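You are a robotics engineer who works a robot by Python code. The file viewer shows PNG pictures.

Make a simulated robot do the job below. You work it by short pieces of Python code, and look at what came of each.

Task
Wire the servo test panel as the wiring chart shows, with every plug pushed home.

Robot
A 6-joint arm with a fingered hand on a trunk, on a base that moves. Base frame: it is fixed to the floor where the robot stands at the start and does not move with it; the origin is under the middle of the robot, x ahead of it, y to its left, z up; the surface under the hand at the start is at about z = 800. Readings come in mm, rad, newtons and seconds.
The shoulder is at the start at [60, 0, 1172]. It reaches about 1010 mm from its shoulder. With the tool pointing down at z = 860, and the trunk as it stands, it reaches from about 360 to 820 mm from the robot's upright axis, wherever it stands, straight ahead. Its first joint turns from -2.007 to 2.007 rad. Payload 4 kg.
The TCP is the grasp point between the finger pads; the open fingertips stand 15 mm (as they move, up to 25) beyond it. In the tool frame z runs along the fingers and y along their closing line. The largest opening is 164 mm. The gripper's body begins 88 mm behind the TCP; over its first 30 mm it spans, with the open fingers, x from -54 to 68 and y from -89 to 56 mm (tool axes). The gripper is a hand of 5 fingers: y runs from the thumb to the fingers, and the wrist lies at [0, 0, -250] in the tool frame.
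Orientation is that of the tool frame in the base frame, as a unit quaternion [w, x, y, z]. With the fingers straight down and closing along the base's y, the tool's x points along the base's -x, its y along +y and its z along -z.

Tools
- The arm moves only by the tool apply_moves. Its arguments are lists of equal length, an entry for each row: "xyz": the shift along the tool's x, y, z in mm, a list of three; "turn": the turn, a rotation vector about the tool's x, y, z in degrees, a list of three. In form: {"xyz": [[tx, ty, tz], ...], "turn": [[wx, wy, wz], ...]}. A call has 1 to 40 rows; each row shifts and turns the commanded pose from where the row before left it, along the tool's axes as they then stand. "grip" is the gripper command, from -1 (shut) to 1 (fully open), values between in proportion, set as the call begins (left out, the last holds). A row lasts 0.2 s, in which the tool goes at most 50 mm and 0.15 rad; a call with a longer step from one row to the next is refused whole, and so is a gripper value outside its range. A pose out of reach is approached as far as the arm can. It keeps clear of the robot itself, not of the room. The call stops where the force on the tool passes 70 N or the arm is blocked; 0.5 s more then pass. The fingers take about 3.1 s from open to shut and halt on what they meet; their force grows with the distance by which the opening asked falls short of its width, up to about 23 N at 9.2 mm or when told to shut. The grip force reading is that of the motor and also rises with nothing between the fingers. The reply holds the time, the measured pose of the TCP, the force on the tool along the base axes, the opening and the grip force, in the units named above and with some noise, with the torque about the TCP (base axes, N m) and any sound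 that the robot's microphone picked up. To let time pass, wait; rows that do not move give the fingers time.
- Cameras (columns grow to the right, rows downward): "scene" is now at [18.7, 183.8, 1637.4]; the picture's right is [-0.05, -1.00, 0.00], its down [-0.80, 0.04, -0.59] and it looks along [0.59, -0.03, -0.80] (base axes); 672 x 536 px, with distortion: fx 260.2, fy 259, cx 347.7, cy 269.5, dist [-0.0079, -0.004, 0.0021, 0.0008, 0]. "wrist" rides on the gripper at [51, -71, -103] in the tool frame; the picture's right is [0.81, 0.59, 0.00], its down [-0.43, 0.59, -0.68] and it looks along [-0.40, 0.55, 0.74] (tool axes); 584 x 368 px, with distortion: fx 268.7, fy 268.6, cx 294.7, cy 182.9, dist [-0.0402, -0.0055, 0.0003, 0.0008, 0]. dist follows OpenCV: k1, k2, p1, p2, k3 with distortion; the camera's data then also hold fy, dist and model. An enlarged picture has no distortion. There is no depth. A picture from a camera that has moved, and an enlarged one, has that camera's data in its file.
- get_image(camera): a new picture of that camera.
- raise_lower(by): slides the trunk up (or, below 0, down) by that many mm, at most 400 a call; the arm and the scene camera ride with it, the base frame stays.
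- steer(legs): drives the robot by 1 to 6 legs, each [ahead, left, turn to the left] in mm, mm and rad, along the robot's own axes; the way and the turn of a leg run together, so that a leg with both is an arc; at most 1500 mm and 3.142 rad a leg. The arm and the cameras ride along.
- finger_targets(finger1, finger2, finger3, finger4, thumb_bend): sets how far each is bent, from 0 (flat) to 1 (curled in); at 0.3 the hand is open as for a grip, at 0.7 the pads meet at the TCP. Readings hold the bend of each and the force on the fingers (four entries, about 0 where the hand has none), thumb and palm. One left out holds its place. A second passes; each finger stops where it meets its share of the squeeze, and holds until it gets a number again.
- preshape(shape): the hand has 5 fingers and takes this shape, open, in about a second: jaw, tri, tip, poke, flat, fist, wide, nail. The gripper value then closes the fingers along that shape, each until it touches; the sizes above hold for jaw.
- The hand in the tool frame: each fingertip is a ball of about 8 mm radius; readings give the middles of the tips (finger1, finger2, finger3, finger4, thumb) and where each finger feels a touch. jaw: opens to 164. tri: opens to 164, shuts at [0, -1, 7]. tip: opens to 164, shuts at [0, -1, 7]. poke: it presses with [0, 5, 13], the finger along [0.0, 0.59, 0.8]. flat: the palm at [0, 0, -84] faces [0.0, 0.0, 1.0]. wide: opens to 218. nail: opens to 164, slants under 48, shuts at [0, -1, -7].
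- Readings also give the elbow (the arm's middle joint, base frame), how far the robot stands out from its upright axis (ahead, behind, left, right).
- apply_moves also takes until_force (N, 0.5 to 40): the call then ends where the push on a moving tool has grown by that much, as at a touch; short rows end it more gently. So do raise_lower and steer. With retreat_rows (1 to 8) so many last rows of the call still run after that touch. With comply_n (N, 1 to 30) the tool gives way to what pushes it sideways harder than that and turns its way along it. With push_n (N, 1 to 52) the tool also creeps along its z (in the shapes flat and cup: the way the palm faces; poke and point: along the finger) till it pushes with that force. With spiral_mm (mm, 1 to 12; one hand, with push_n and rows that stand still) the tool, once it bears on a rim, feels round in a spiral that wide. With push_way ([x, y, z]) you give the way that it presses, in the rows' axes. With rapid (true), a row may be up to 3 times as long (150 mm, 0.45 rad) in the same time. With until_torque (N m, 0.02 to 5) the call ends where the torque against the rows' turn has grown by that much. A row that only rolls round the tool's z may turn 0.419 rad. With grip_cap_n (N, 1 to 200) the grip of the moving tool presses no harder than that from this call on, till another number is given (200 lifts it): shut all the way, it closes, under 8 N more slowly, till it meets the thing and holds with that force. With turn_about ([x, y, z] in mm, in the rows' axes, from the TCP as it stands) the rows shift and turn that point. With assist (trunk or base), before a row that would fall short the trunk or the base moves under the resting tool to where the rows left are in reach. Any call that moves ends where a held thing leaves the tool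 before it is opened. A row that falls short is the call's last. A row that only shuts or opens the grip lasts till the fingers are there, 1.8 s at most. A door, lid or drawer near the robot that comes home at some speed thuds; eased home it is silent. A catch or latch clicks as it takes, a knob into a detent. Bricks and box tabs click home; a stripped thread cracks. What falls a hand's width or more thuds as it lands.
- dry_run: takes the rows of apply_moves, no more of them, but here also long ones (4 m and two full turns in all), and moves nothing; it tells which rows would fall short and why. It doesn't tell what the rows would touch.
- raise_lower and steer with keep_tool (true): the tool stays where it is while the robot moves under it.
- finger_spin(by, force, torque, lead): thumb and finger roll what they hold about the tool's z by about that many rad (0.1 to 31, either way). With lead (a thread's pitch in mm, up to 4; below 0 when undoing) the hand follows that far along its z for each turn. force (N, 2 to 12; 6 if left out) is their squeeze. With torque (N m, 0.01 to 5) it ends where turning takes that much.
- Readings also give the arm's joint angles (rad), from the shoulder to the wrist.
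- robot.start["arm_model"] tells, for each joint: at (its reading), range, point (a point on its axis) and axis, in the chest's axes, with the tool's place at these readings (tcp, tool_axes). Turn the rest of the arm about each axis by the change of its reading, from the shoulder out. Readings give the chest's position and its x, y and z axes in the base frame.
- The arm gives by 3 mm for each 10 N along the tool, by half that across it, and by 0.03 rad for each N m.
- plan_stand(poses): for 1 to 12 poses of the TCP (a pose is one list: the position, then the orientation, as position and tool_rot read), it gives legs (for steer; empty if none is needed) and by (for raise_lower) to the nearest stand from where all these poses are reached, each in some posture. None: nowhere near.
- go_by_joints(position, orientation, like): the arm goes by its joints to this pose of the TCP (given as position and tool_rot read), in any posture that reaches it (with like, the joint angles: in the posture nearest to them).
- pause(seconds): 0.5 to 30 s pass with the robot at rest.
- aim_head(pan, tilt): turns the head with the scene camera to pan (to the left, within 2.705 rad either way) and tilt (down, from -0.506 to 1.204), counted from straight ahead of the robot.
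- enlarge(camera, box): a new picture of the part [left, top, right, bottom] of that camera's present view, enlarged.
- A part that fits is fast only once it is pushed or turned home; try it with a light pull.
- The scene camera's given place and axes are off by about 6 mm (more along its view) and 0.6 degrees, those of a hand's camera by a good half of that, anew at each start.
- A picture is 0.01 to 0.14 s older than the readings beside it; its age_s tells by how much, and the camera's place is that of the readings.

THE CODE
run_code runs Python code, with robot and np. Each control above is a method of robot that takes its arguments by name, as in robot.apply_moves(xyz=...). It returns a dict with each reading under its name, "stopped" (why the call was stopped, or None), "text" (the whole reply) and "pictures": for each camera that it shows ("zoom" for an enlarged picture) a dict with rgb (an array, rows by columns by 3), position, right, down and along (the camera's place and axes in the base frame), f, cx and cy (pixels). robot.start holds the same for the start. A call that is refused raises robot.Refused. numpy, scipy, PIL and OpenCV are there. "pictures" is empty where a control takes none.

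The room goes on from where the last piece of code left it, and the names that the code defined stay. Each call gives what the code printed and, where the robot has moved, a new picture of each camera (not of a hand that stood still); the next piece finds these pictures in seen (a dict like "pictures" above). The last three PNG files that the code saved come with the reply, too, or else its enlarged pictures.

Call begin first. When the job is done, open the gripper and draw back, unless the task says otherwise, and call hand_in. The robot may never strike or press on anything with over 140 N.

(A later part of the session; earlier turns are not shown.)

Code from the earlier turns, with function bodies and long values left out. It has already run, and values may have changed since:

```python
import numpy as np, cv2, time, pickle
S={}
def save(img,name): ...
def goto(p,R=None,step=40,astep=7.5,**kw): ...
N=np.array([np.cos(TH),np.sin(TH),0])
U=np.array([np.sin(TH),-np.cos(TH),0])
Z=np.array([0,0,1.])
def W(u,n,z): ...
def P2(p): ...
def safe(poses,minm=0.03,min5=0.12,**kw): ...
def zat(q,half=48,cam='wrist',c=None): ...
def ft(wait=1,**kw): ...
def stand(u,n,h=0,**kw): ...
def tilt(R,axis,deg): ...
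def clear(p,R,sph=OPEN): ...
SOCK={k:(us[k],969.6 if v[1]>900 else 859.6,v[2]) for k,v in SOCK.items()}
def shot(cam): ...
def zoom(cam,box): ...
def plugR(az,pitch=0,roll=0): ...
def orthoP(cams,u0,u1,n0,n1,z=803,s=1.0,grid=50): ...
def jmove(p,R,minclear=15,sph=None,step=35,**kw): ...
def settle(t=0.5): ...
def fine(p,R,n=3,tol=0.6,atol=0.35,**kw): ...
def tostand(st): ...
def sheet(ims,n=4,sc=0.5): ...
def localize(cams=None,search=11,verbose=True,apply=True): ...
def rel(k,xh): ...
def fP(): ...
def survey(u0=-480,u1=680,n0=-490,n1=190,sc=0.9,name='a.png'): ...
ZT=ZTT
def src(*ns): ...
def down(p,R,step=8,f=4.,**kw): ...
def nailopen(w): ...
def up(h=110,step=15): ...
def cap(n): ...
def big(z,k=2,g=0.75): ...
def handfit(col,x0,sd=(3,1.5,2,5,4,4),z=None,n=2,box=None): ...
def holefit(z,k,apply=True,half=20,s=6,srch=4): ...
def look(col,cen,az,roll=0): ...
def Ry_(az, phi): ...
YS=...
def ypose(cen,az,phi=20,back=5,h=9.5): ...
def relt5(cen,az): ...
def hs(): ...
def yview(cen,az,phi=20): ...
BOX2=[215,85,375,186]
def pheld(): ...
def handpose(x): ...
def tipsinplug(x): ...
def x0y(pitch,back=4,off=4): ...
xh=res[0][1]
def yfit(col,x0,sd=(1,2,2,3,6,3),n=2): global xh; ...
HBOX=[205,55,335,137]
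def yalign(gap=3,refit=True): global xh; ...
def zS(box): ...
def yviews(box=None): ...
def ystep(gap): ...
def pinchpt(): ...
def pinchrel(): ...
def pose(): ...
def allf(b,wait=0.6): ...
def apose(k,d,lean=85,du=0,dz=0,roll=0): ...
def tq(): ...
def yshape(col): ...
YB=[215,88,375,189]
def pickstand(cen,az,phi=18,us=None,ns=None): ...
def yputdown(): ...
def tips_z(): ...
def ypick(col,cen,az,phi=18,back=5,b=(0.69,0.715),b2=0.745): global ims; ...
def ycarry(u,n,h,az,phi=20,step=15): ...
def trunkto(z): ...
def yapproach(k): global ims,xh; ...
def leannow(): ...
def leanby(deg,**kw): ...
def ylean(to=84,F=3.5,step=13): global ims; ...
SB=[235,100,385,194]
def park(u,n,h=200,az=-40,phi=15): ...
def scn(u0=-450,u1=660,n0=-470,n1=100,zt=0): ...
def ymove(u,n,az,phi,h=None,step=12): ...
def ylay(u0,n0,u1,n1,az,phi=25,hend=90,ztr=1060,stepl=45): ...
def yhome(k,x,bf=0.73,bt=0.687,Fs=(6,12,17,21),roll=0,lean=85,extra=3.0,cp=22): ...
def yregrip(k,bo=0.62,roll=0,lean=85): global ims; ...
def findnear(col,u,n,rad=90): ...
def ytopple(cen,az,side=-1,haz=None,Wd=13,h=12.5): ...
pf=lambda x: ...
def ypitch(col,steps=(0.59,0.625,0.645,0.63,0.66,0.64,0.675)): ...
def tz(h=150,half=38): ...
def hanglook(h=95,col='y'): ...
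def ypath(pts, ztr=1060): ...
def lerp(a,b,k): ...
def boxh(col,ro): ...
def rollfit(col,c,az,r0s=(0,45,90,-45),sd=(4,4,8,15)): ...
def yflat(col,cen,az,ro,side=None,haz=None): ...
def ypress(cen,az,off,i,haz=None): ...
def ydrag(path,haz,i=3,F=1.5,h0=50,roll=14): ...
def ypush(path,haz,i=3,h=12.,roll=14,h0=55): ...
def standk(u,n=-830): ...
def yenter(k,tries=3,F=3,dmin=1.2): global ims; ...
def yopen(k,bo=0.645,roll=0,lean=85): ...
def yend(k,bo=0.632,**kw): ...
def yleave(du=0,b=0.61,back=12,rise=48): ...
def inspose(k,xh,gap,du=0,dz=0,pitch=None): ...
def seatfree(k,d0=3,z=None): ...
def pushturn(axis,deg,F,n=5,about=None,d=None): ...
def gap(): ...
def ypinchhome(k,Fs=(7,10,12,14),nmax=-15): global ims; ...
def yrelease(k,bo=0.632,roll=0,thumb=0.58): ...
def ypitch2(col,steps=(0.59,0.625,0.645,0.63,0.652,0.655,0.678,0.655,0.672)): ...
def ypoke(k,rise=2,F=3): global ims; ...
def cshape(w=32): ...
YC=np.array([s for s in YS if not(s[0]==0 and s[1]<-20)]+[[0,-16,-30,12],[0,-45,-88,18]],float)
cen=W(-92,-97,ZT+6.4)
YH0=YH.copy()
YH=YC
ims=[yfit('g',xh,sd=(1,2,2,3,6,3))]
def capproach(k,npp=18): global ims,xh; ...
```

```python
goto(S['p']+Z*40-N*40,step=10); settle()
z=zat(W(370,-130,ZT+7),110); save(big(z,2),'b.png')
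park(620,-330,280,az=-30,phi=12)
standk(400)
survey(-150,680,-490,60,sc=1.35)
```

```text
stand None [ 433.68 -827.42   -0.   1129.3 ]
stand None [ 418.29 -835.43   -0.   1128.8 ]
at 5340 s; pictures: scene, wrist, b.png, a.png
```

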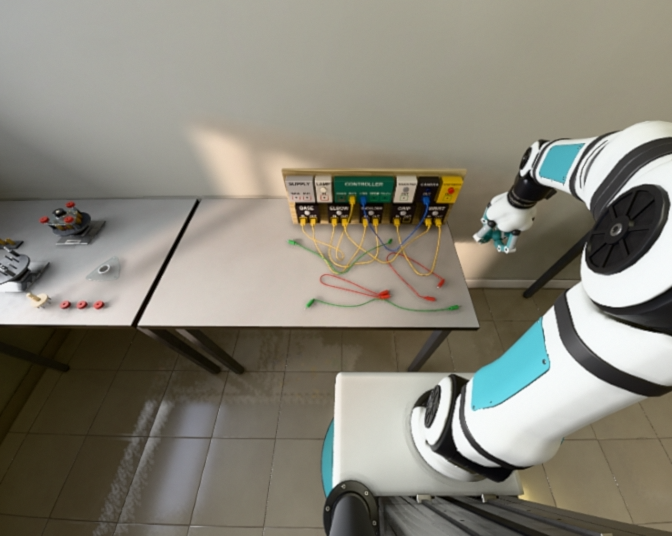

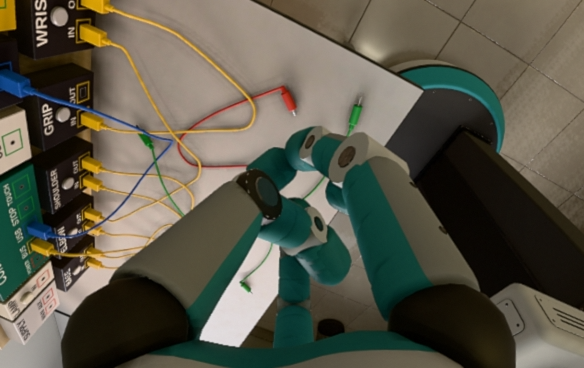

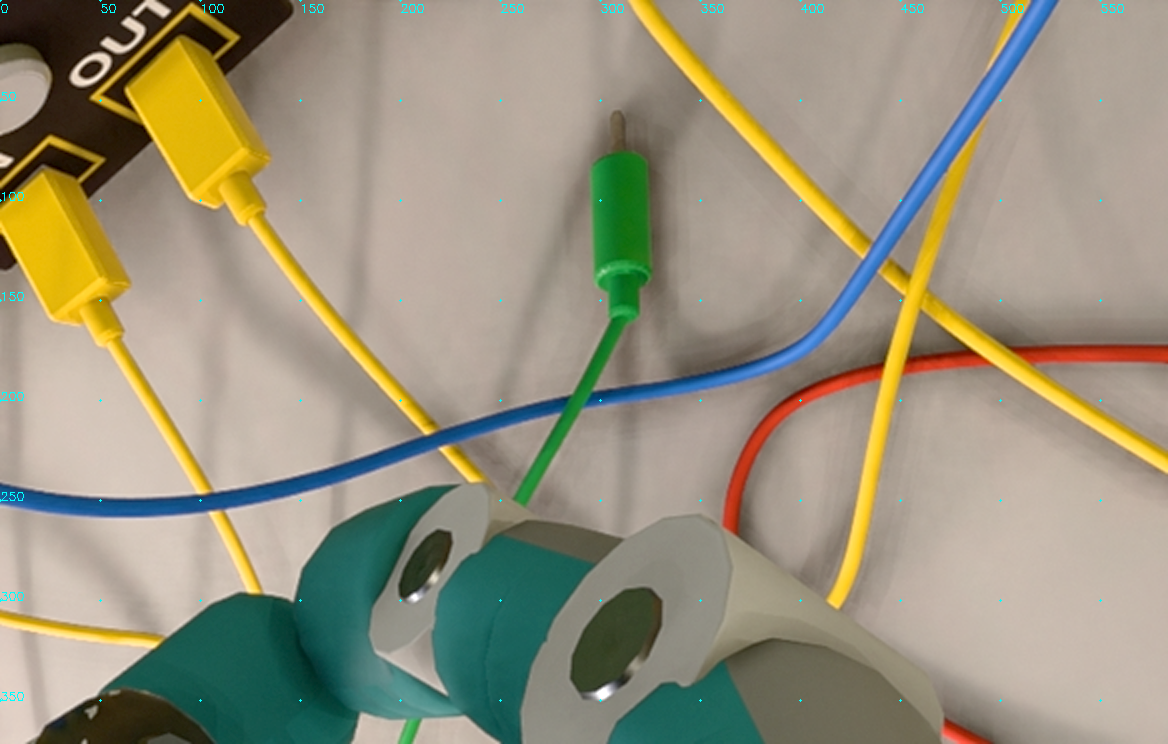

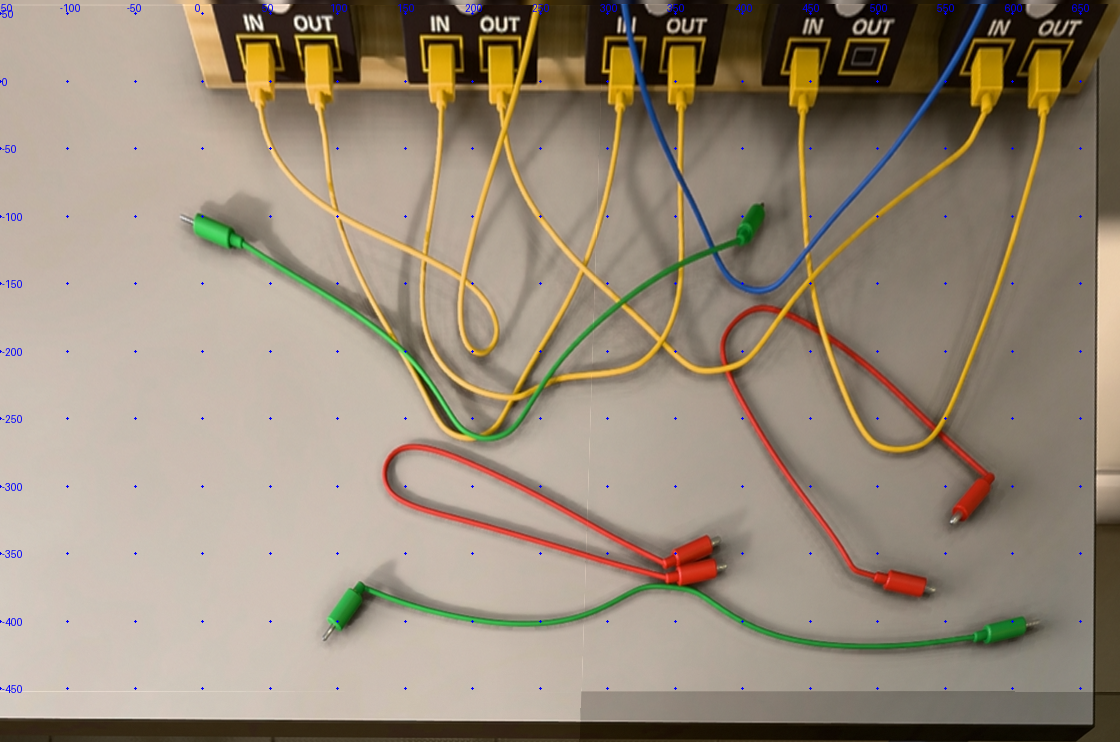

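```python
YS0=YS.copy(); YS=YC
park(250,-330,260,az=-60,phi=10); cshape(32)
stand(200,-830,0); park(0,-200,130,az=-60,phi=8)
z=zat(W(8,-110,ZT+6.4),100); save(orthoP([shot('wrist'),z],-60,100,-200,-40,ZT+6.4,5),'b.png')
R=Ry_(-60,5); t=np.array(S['r']['fingertips']); R1=tilt(R,plugR(-60)[:,0],20); R2=tilt(R,plugR(-60)[:,0],-20); R=R1 if (R1@t[3])[2]<(R2@t[3])[2] else R2
p=W(16,-97,ZT+12)-R@t[3]; print(clear(p,R,YC)); print(np.c_[P2(p+YC[:,:3]@R.T)-[0,0,ZT],YC[:,3]].round(0))
```

```text
b[0.64, 0.68, 0.68, 0.64, 1.0] f[0.0, 0.0, 0.0, 0.0, 0.1] tips[[18.2, -5.7, 7.5], [13.5, 19.3, -7.2], [-13.8, 18.6, -8.1], [-19.6, -6.3, 6.8], [0.1, 27.9, -40.9]] touch[None, None, None, None, None]
-17.112560606521086
[[  35. -129.   26.    9.]
 [  16.  -96.   13.    9.]
 [   5. -136.   35.    9.]
 [  -9. -111.   25.    9.]
 [  -3. -151.   43.   10.]
 [ -28. -109.   25.   10.]
 [ -16. -155.   71.   11.]
 [ -47. -101.   49.   11.]
 [  47. -137.   83.   12.]
 [  -2.  -53.   47.   12.]
 [  75.  -93.  151.   26.]
 [  -8.  -88.  123.   56.]
 [ -29.  -67.  202.   42.]
 [ -43.  -52.  259.   58.]
 [  24.  -99.   54.   12.]
 [  35.  -69.  111.   18.]]
at 5362 s; pictures: scene, wrist, b.png
```

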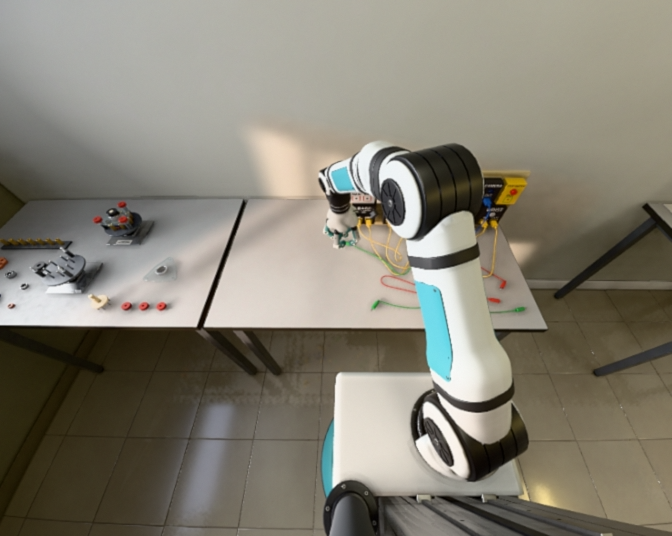

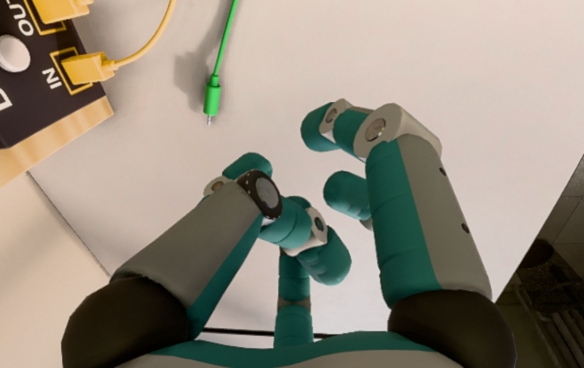

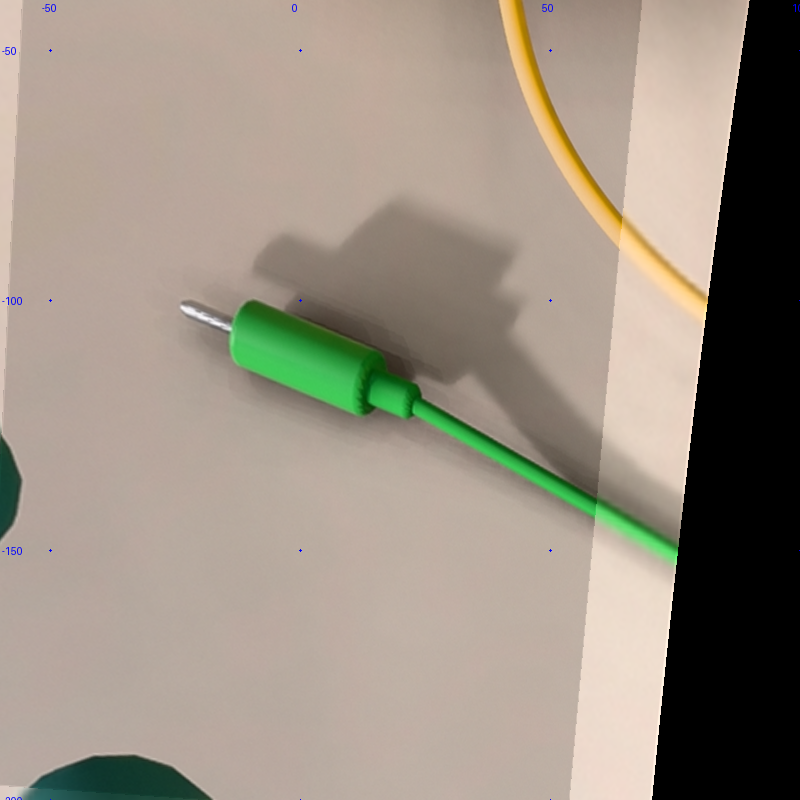

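```python
def simplepinch(cen,haz,phi=3,back=0,b=(0.70,0.73),roll=0):
    p,R=ypose(cen,haz,phi,back,h=10.5)
    print('clear',np.round(clear(p+Z*10,R,YC),1))
    jmove(p+Z*60,R,sph=YC,minclear=0); down(p+Z*8,R); fine(p+Z*4,R,n=2,tol=0.8)
    ft(finger1=0.665,finger4=0.665,wait=0.5)
    for k in range(12):
        if fP()[1]>0.5: break
        goto(S['p']-Z*0.8); settle(0.5)
    print(tips_z().round(1),S['r']['finger forces'])
    for k in range(4):
        if fP()[1]<0.4: break
        goto(S['p']+Z*0.8); settle(0.5)
    cap(200)
    for x in b: ft(finger1=x,finger4=x,wait=0.5)
    up(6,2); settle(); print(hs(),gap()); return pheld()
cen=W(1,-111,ZT+6.4)
ok=simplepinch(cen,66-180); ims=[zoom('wrist',BOX2)['rgb']]
if ok:
    h=S['p'][2]-ZT
    for u,n,a in [(-50,-160,-105),(-150,-230,-95),(-300,-290,-90)]:
        r=jmove(W(u,n,ZT+h+2),Ry_(a,3),sph=YC,step=10,minclear=0); settle(0.5); print(P2(S['p']).round(),fP(),gap(),pheld())
        if not pheld(): break
    ims.append(zoom('wrist',BOX2)['rgb'])
sheet(ims,2,1)
```

```text
clear -0.6
[ 8.5 23.  23.1  9.3 55.4] [2.0, 0.0, 0.1, 0.7, 0.0, 0.0]
b[0.68, 0.68, 0.68, 0.67, 1.0] f[6.4, 0.0, 0.1, 6.5, 0.0] tips[[10.8, -2.0, 7.1], [14.0, 19.8, -8.3], [-13.8, 18.6, -8.1], [-11.7, -2.0, 7.9], [0.0, 28.1, -40.5]] touch[[-4.8, 0.1, 1.7], None, None, [5.9, 1.3, 0.3], None] 22.5
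[ -50. -161.  825.] [ 0.4 -0.1 -0.3] 22.5 True
[-149. -228.  822.] [ 0.2 -0.3  0. ] 22.5 True
[-301. -293.  824.] [-0.2 -0.2  0.2] 22.5 True
at 5397 s; pictures: scene, wrist, a.png
```

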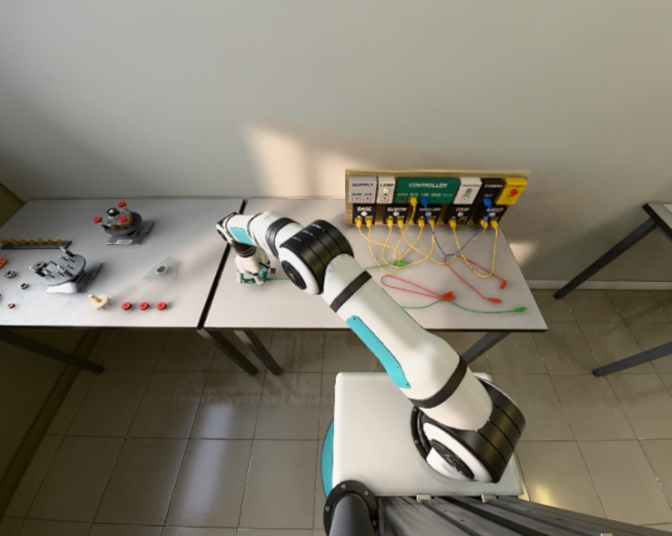

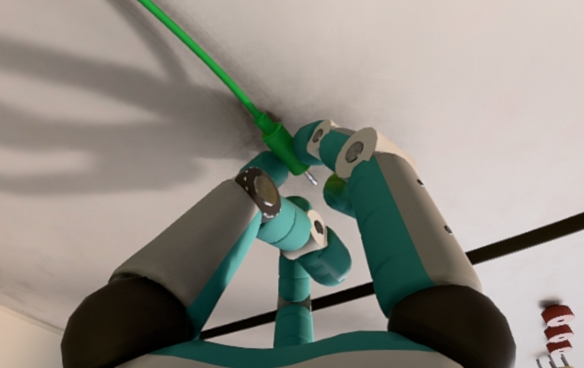

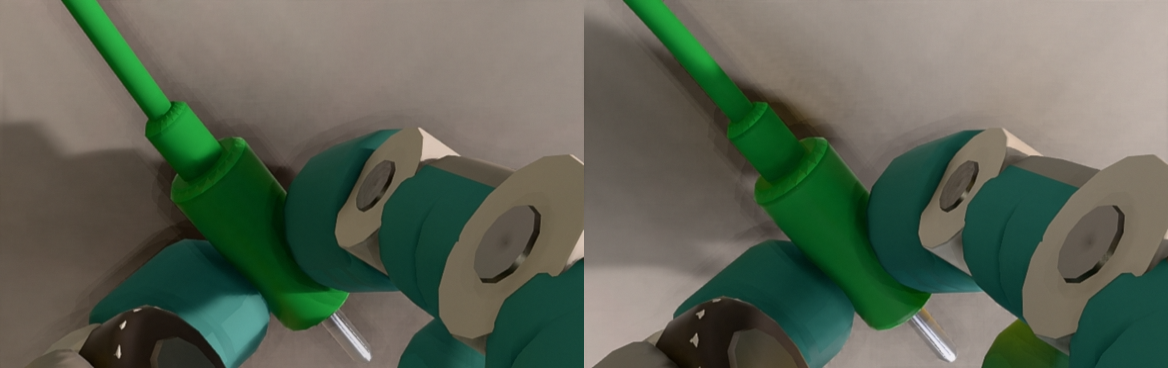

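```python
standk(0)
for u,n,a in [(-400,-340,-80)]:
    r=jmove(W(u,n,ZT+h+2),Ry_(a,3),sph=YC,step=10,minclear=0); settle(0.5); print(P2(S['p']).round(),fP(),gap(),pheld())
def cputdown(rise=115):
    r=goto(S['p']-Z*max(20,S['p'][2]-ZT),step=2.5,until_force=1.2); goto(S['p']+Z*1.0); settle()
    ft(finger1=0.645,finger4=0.645,wait=0.8); up(rise)
cputdown()
survey(-460,400,-490,60,sc=1.3)
```

```text
stand None [  -4.23 -827.66   -0.   1129.6 ]
[-401. -339.  821.] [ 0.  -0.1  0.4] 22.5 True
at 5411 s; pictures: scene, wrist, a.png
```

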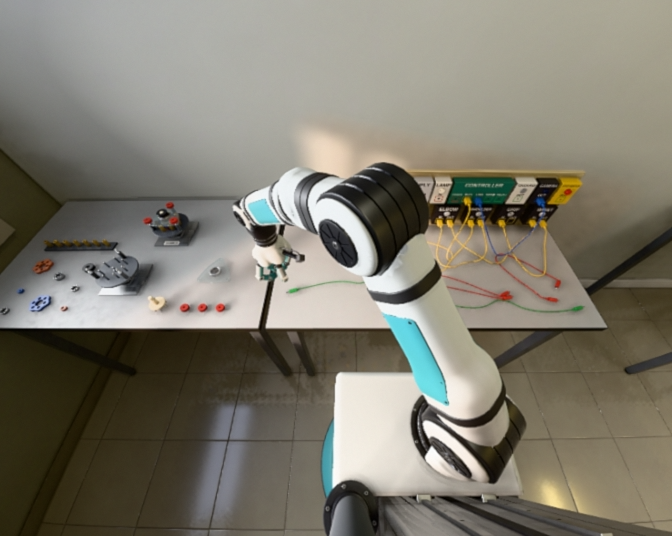

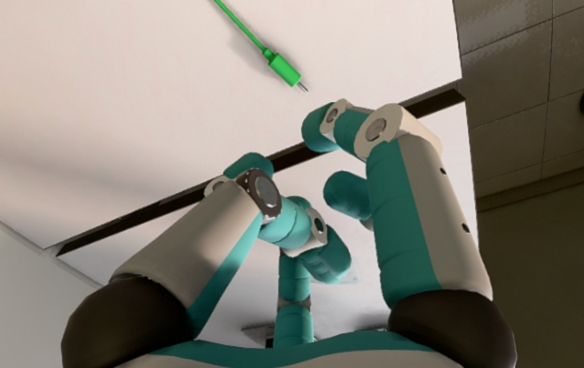

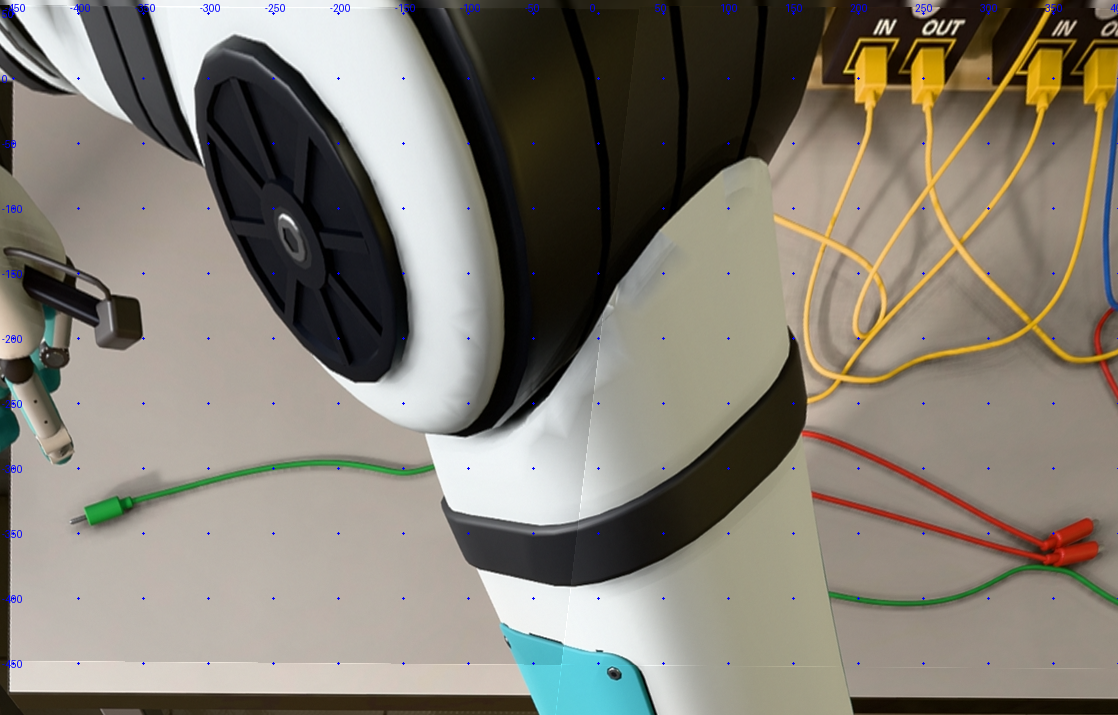

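```python
cen,az=findnear('g',-383,-335,rad=40)
st=pickstand(cen,az,us=[-4,-100]); tostand(st); S['holding']=True
try:
    ok=ypick('g',cen,az,phi=25,back=6.5,b=(0.70,0.73),b2=0.74); print(ok,gap())
    if ok:
        ims=[yfit('g',x0y(25,7,4.5),sd=(1,2,2,3,6,3))]
        for b in (0.62,0.655,0.675,0.69):
            ft(finger2=b,finger3=b,wait=0.5); print(b,hs(),gap())
            if not pheld(): break
            if b>0.67: ims.append(zoom('wrist',[235,110,365,200])['rgb'])
        ims.append(yfit('g',xh,sd=(1,2,2,3,6,3)))
except Exception as e: print('EXC',e)
sheet(ims,2,1)
```

```text
[(-376.5, -333.4, 108.0, 17.0)]
(np.float64(0.32), (-4, np.float64(-827.678395480238), 0, 1129.6), array([-0.56,  0.77,  0.  ,  1.74,  0.54,  0.62,  1.37]))
table pose [-386.5 -332.1  109.9] 4.2 [-386.8 -332.2  109.9   -0.2] -43.7
pre [[-5.1, -16.2, 15.1], [-7.6, 16.2, 16.0]] [0.0, 0.0, 0.0, 0.1, 0.1, 0.0]
down [[-5.1, -16.8, 10.3], [-34.9, -14.7, 13.3], [-33.6, 13.1, 13.7], [-7.5, 15.6, 11.2], [-55.9, -0.6, 39.0]] [-0.1  0.6  0.1] [0.0, 0.1, 0.0, 0.1, 0.1, 0.0]
hover [11.3 14.3 14.7 12.2 39.6] [ 0.1  0.1 -0.2]
shut [[-7.3, -13.6, 10.8], [-7.0, 10.0, 10.4]] [-0.2  5.6 -0.7] [3.9, 0.0, 0.0, 6.3, 0.1, 0.0]
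shut [[-9.2, -10.9, 12.7], [-7.0, 11.1, 9.9]] [ 0.8  2.7 -0.2] [7.8, 0.0, 0.0, 10.7, 0.0, 0.0]
up [ 0.1 -0.3 -0. ] b[0.7, 0.68, 0.68, 0.66, 1.0] f[7.1, 0.0, 0.1, 7.3, 0.1] tips[[8.3, -1.8, 5.9], [14.0, 19.8, -8.3], [-13.8, 18.6, -8.1], [-14.3, -3.9, 8.5], [-0.3, 27.6, -41.3]] touch[[-5.5, -1.5, 1.7], None, None, [5.5, 1.4, 1.1], None]
b[0.73, 0.68, 0.68, 0.7, 1.0] f[0.1, 0.0, 0.0, 0.1, 0.0] tips[[4.0, -1.2, 2.7], [14.0, 19.8, -8.3], [-13.8, 18.6, -8.1], [-7.5, 0.4, 5.8], [0.0, 28.3, -40.5]] touch[None, None, None, None, None]
False 11.5
at 5438 s; pictures: scene, wrist, a.png
```

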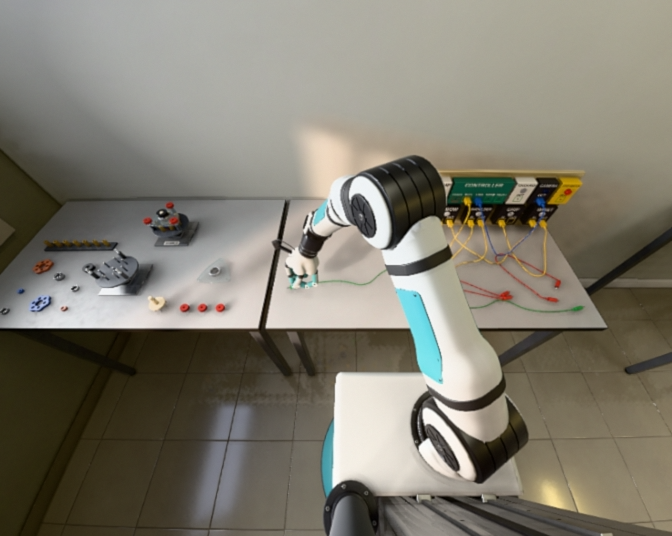

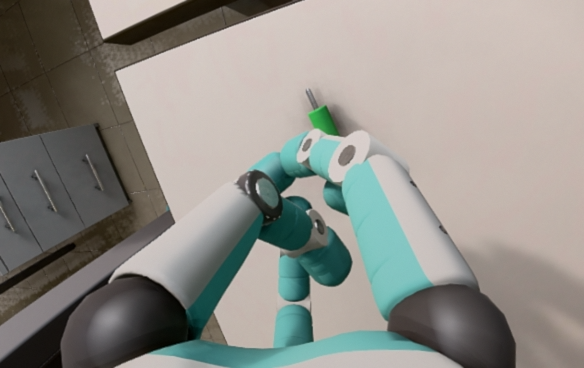

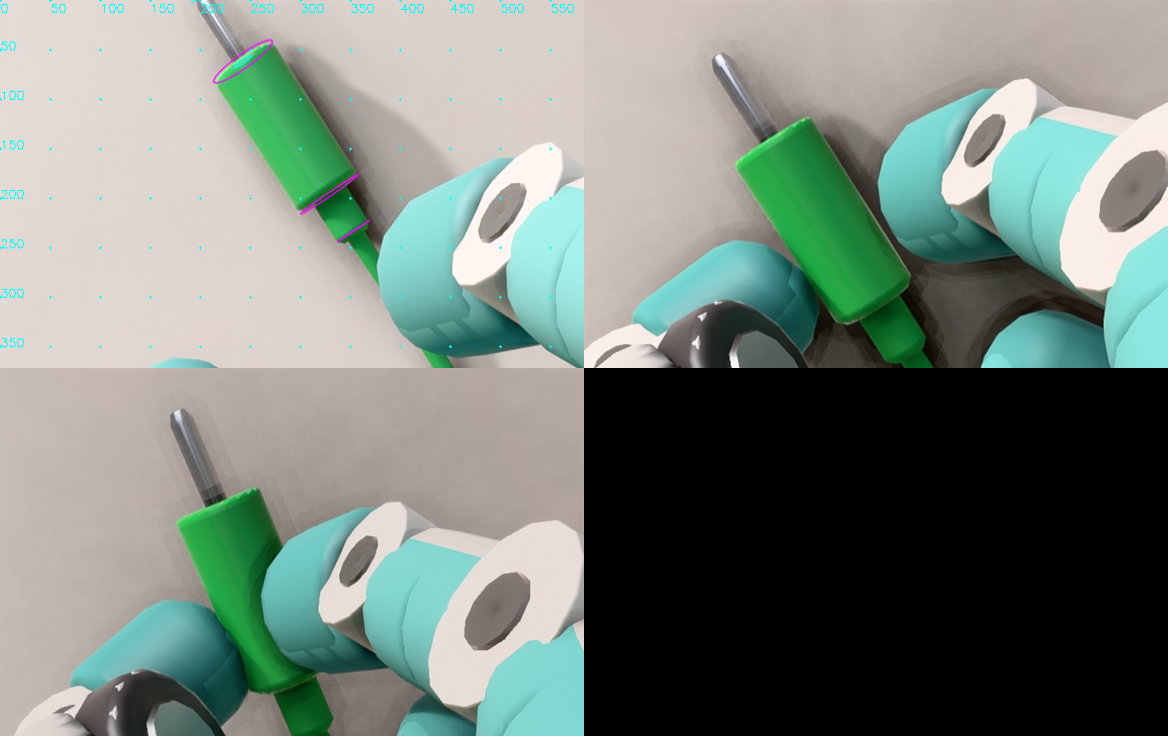

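```python
up(90)
YS=YS0.copy(); YH=YH0.copy()
def sshape(tb=0.575):
    nailopen(36)
    for k in range(6):
        ft(finger1=0.655,finger4=0.655,thumb_bend=tb,wait=0.5)
        if min(S['r']['bend'][0],S['r']['bend'][3])>0.64 and k>1: break
    print(hs())
sshape()
park(-300,-250,160,az=100,phi=15)
cen,az=findnear('g',-385,-335,rad=45)
p,R=yview(cen,az,18); jmove(p,R,sph=YS,minclear=8); settle(0.8)
cen,az=look('g',cen,az); ims=[S['ov']]
def spose(cen,az,s,h,phi=0):
    R=Ry_(az,phi); t=np.array(S['r']['fingertips'][4]); t[0]=0
    return np.r_[(cen+plugR(az)[:,0]*s)[:2],ZT+h]-R@t,R
p,R=spose(cen,az,24,21); safe([(p+Z*30,R)]); down(p+Z*3,R); fine(p,R,n=2,tol=0.8); print(relt5(cen,az),fP())
ims.append(zoom('wrist',[200,85,360,186])['rgb'])
for k in range(12):
    goto(S['p']-Z*1.0); settle(0.5); print(tips_z().round(1),fP(),S['r']['finger forces'],S['r'].get('touch',[None]*5)[4] if 'touch' in S['r'] else '')
    if k in(3,6): ims.append(zoom('wrist',[200,85,360,186])['rgb'])
    if fP()[1]>1.5: break
ims.append(zoom('wrist',[200,85,360,186])['rgb']); print(hs())
sheet(ims,2,1)
```

```text
b[0.65, 0.67, 0.66, 0.65, 0.57] f[0.0, 0.1, 0.1, 0.1, 0.0] tips[[17.3, -5.4, 7.5], [15.1, 21.2, -7.7], [-14.4, 21.2, -8.2], [-17.4, -4.4, 6.9], [-0.1, -35.4, 5.6]] touch[None, None, None, None, None]
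[(-374.6, -316.4, 102.0, 17.3)]
table pose [-384.9 -313.7  104.3] 2.8 [-385.3 -313.8  104.3   -0.2] -45.9
[[-5.6, -17.6, 18.0], [-32.1, -15.5, 33.3], [-32.1, 14.0, 33.9], [-6.6, 17.1, 18.8], [24.4, -0.2, 19.9]] [-0.2  0.3 -0. ]
[16.4 31.7 32.3 17.2 18.3] [-0.1  0.2 -0.3] [0.1, 0.0, 0.0, 0.1, 0.0, 0.0] 
[16.1 31.4 32.  16.9 18. ] [-0.   0.3  0.3] [0.0, 0.0, 0.1, 0.1, 0.2, 0.0] 
[15.9 31.2 31.8 16.7 17.8] [-0.   0.1 -0.2] [0.0, 0.1, 0.1, 0.0, 0.2, 0.0] 
[15.  30.3 30.9 15.8 16.2] [ 0.1  0.8 -0.1] [0.1, 0.0, 0.0, 0.1, 0.5, 0.1] [-0.2, -36.3, 15.9]
[13.  28.3 28.9 13.8 14.2] [-0.2  0.1  0.1] [0.0, 0.0, 0.0, 0.0, 0.3, 0.0] [-1.2, -33.7, 15.0]
[13.4 28.7 29.3 14.2 14.5] [0.2 0.2 0.4] [0.0, 0.1, 0.0, 0.0, 0.3, 0.0] 
[11.5 26.8 27.4 12.3 13.3] [ 0.1  0.2 -0.1] [0.0, 0.0, 0.1, 0.0, 0.3, 0.0] 
[10.2 25.5 26.1 11.  12.3] [-0.1  0.2  0. ] [0.1, 0.0, 0.1, 0.0, 0.3, 0.0] 
[ 8.7 24.  24.6  9.5  9.7] [0.1 0.4 0.4] [0.0, 0.0, 0.0, 0.1, 0.3, 0.0] [-1.9, -31.4, 12.8]
[11.2 24.7 25.3 10.5 10.4] [-0.3  1.8  0.3] [0.1, 0.1, 0.0, 0.0, 1.3, 0.0] [-2.2, -31.7, 12.1]
b[0.65, 0.67, 0.66, 0.65, 0.57] f[0.1, 0.1, 0.0, 0.0, 1.3] tips[[16.6, -5.5, 5.7], [15.1, 21.2, -7.7], [-14.4, 21.2, -8.2], [-16.4, -6.3, 6.6], [0.1, -34.3, 6.6]] touch[None, None, None, None, [-2.3, 2.6, 5.5]]
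at 5475 s; pictures: scene, wrist, a.png
```

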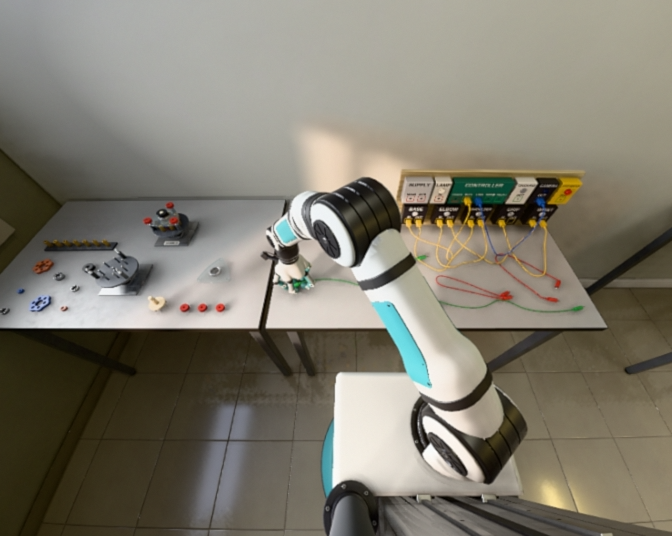

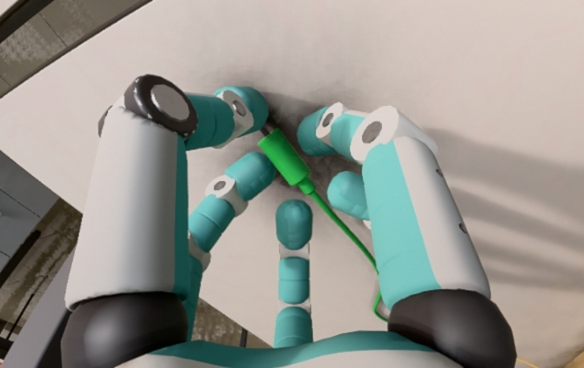

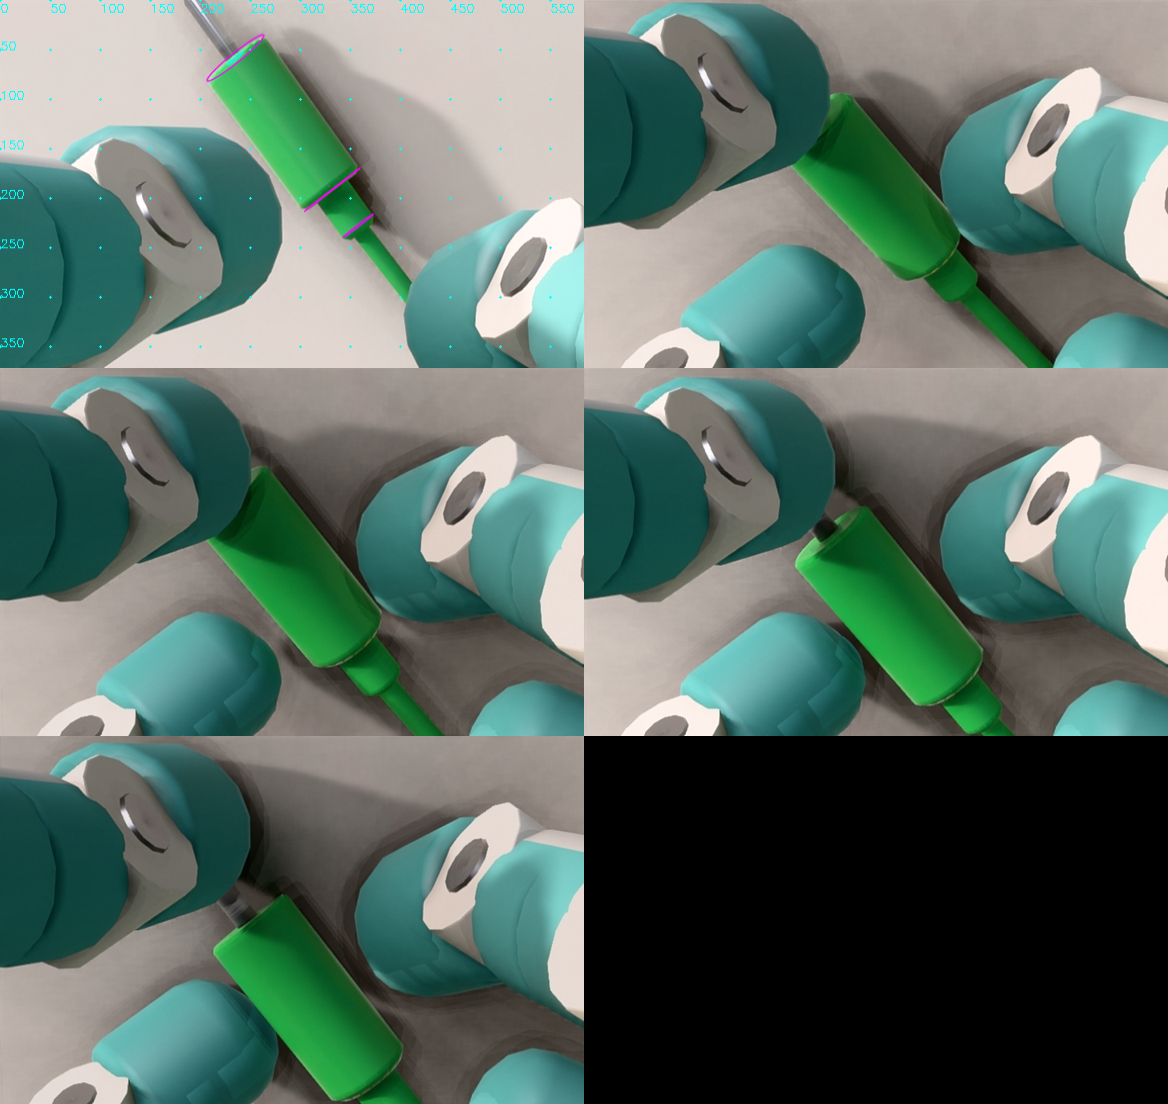

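```python
YB2=[232,105,362,195]
def cfit(col,x0,sd=(1.5,3,3,4,8,3),n=2,box=None):
    global xh
    z=zoom('wrist',box or YB2); xh,c=handfit(col,x0,sd=sd,z=z,n=n); print('xh',xh.round(1),round(c,1),tipsinplug(xh)); return S['ov']
ims=[cfit('g',[0,-6,6,0,20,0])]
cap(200)
for b in (0.69,0.72):
    ft(finger1=b,finger4=b,wait=0.5); print(hs(),gap(),fP())
ims.append(cfit('g',xh))
up(12,2); settle(); print(hs(),gap()); ims.append(cfit('g',xh))
sheet(ims,2,1)
```

```text
xh [-0.9 -6.7  5.1  4.9 24.2  0. ] -24.7 [[-2.4, -17.3, -1.0], [-32.0, -13.3, 0.3], [-29.7, 16.1, 0.7], [1.5, 15.5, -1.5], [25.6, -3.2, 10.0]]
b[0.67, 0.67, 0.66, 0.66, 0.57] f[6.0, 0.0, 0.0, 9.1, 0.3] tips[[10.9, -4.0, 7.9], [15.1, 21.2, -7.7], [-14.4, 21.2, -8.2], [-12.6, -5.4, 8.4], [-0.2, -35.0, 7.7]] touch[[-6.0, 1.1, 0.0], None, None, [3.9, 1.3, 2.6], [-1.2, 4.1, 5.1]] 23.5 [0.2 3.9 1.1]
b[0.68, 0.67, 0.66, 0.67, 0.57] f[7.0, 0.0, 0.0, 9.8, 0.1] tips[[10.8, -1.6, 6.9], [15.1, 21.2, -7.7], [-14.4, 21.2, -8.2], [-12.1, -3.3, 7.8], [-0.2, -35.0, 7.7]] touch[[-4.4, 0.9, -0.3], None, None, [4.0, -0.6, 2.4], None] 22.9 [-0.9  2.6 -0.4]
xh [-0.4 -2.4  8.1  2.8 27.1  0. ] -26.8 [[-1.8, -11.1, 0.7], [-28.9, -14.1, 3.3], [-27.7, 15.4, 3.8], [1.3, 11.7, 0.7], [28.8, -1.6, 15.2]]
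b[0.68, 0.67, 0.66, 0.67, 0.57] f[6.4, 0.1, 0.1, 6.4, 0.0] tips[[10.8, -1.6, 6.9], [15.1, 21.2, -7.7], [-14.4, 21.2, -8.2], [-12.1, -3.3, 7.8], [-0.2, -35.0, 7.7]] touch[[-4.7, 0.9, 0.2], None, None, [4.9, 1.5, 0.7], None] 22.9
xh [-0.8 -2.   8.7 -2.3 15.1  0. ] -25.8 [[-0.4, -11.6, 1.7], [-26.0, -16.9, 9.8], [-27.3, 12.5, 10.3], [0.6, 11.4, 1.2], [31.6, 0.7, 9.6]]
at 5481 s; pictures: scene, wrist, a.png
```

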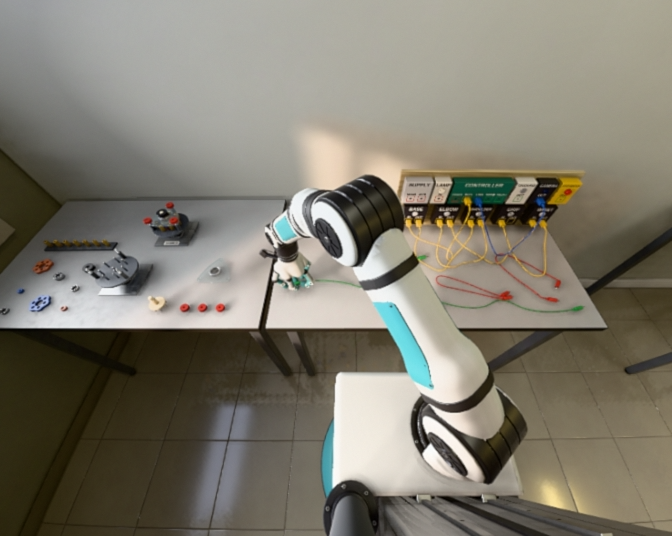

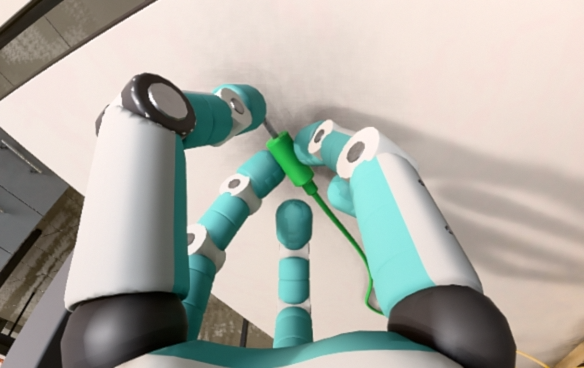

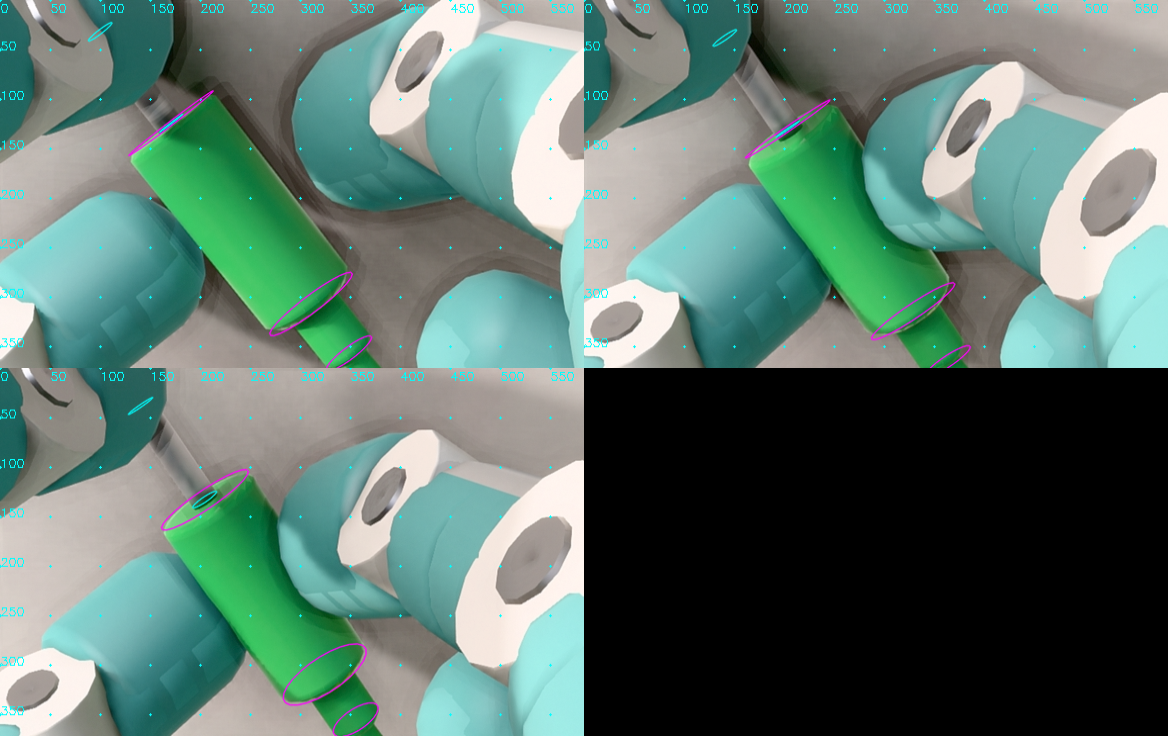

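```python
up(15,3); ims=[]
for b in (0.62,0.65,0.67,0.69,0.71):
    ft(finger2=b,finger3=b,wait=0.5); print(b,hs(),gap())
    if not pheld(): break
    if b>0.66: ims.append(cfit('g',xh,sd=(1,2,2,3,8,3),n=1))
sheet(ims,2,1)
```

```text
0.62 b[0.72, 0.66, 0.65, 0.71, 0.57] f[0.1, 0.0, 0.1, 0.1, 0.0] tips[[4.9, -0.2, 4.4], [11.1, 16.7, 2.9], [-11.5, 16.9, 3.3], [-7.7, -0.1, 5.3], [-0.2, -34.2, 5.8]] touch[None, None, None, None, None] 12.6
Traceback (most recent call last):
  File "code378", line 6, in <module>
    sheet(ims,2,1)
    ~~~~~^^^^^^^^^
  File "code65", line 15, in sheet
    save(np.vstack([np.hstack(ims[i:i+n]) for i in range(0,len(ims),n)]),'a.png')
         ~~~~~~~~~^^^^^^^^^^^^^^^^^^^^^^^^^^^^^^^^^^^^^^^^^^^^^^^^^^^^^^
ValueError: need at least one array to concatenate
at 5485 s; pictures: scene, wrist
```

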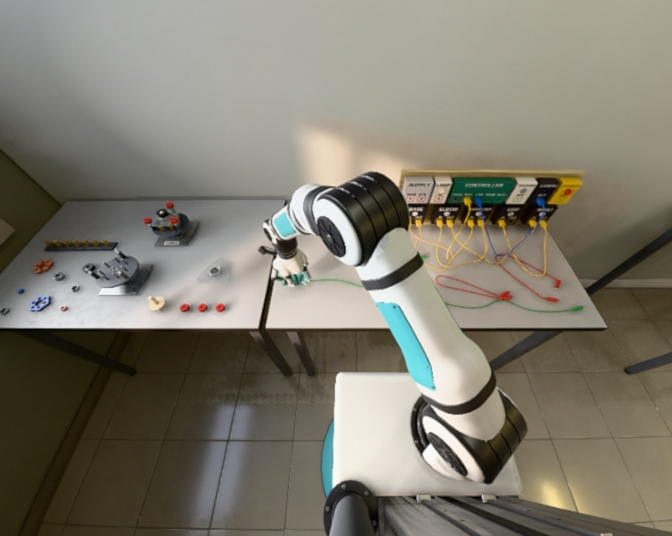

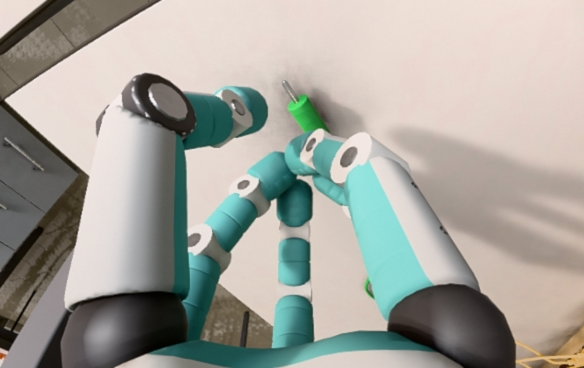

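```python
up(100); cshape(36); YS=YC; YH=YC
park(-420,-250,250,az=90,phi=10)
stand(230,-830,0); park(-300,-330,260,az=90,phi=10)
survey(-200,680,-490,0,sc=1.3)
```

```text
b[0.64, 0.66, 0.67, 0.64, 1.0] f[0.0, 0.1, 0.1, 0.0, 0.0] tips[[19.4, -7.1, 6.2], [15.8, 21.2, -7.1], [-15.6, 21.0, -7.3], [-18.7, -6.3, 7.2], [-0.4, 28.2, -40.4]] touch[None, None, None, None, None]
at 5507 s; pictures: scene, wrist, a.png
```

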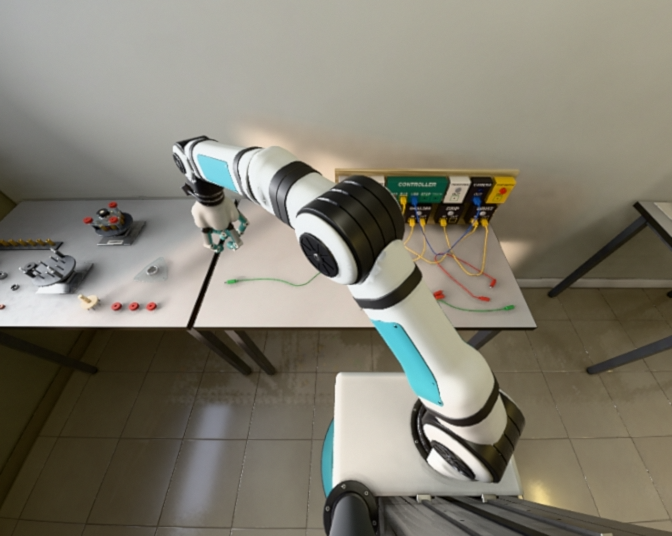

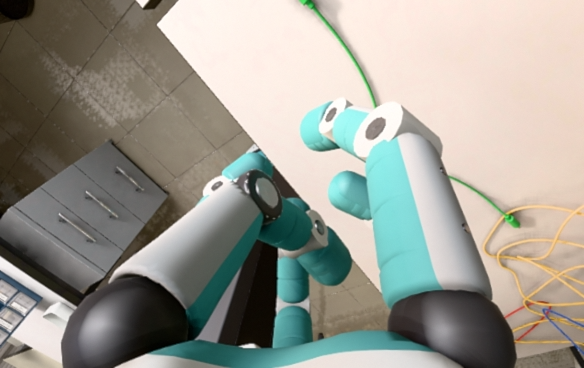

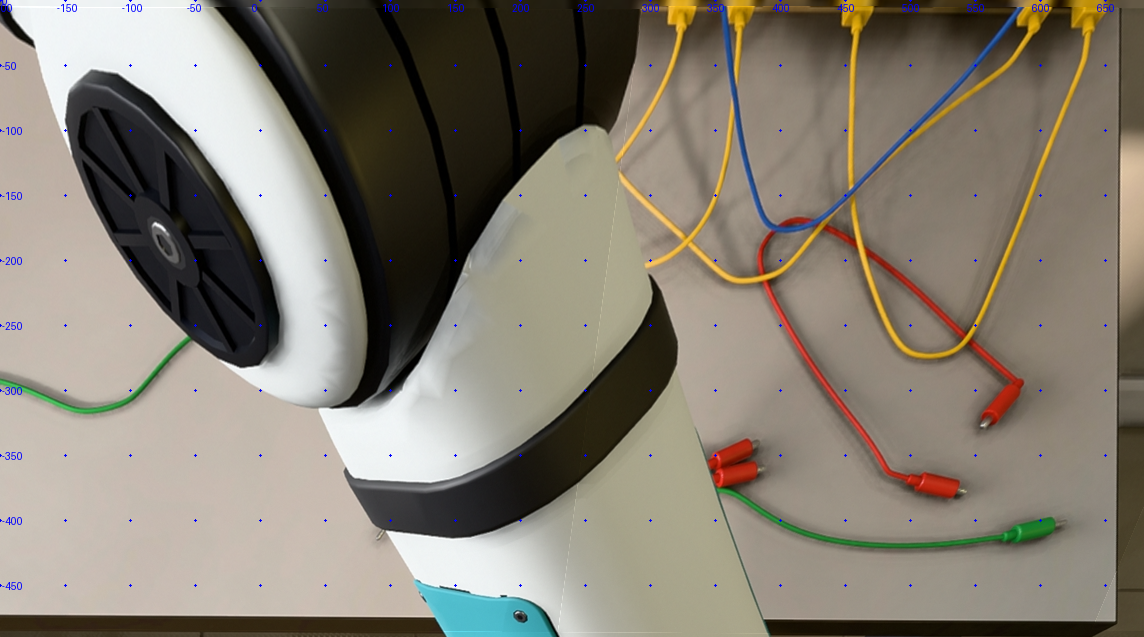

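```python
stand(100,-850,0)
park(60,-290,230,az=150,phi=15)
c=shot('wrist'); save(orthoP([c],-200,330,-480,-120,ZT+3,2),'b.png')
cen=W(103,-390,ZT+6.4); p,R=yview(cen,150,18); jmove(p,R,sph=YC,minclear=8); settle(0.8)
cen,az=look('g',cen,150); save(S['ov'],'a.png'); print(S['r']['joint angles']); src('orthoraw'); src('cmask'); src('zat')
```

```text
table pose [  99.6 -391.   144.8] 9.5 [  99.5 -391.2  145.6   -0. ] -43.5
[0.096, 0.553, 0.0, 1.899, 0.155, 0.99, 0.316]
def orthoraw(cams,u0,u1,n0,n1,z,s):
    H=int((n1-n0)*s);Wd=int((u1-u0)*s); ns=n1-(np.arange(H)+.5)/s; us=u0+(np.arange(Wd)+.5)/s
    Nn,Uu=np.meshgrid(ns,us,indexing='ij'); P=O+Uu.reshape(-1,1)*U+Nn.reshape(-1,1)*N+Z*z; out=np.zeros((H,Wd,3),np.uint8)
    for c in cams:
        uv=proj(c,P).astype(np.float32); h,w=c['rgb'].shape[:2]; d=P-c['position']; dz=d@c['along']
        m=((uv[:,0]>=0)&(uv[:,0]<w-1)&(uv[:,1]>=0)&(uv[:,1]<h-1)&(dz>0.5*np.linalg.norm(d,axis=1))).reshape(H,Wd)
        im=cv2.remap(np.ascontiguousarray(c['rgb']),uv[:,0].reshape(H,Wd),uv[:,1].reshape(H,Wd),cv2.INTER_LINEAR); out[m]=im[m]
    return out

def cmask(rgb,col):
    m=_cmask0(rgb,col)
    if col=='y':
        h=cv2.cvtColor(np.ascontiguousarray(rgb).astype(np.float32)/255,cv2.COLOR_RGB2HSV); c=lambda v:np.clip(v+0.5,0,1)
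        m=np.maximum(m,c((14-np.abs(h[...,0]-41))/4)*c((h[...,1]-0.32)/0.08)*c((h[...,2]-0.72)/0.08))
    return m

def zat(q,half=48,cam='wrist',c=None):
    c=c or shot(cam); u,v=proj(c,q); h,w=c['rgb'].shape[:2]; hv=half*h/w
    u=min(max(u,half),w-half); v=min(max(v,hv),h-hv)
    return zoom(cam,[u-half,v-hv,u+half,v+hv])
at 5516 s; pictures: scene, wrist, b.png, a.png
```

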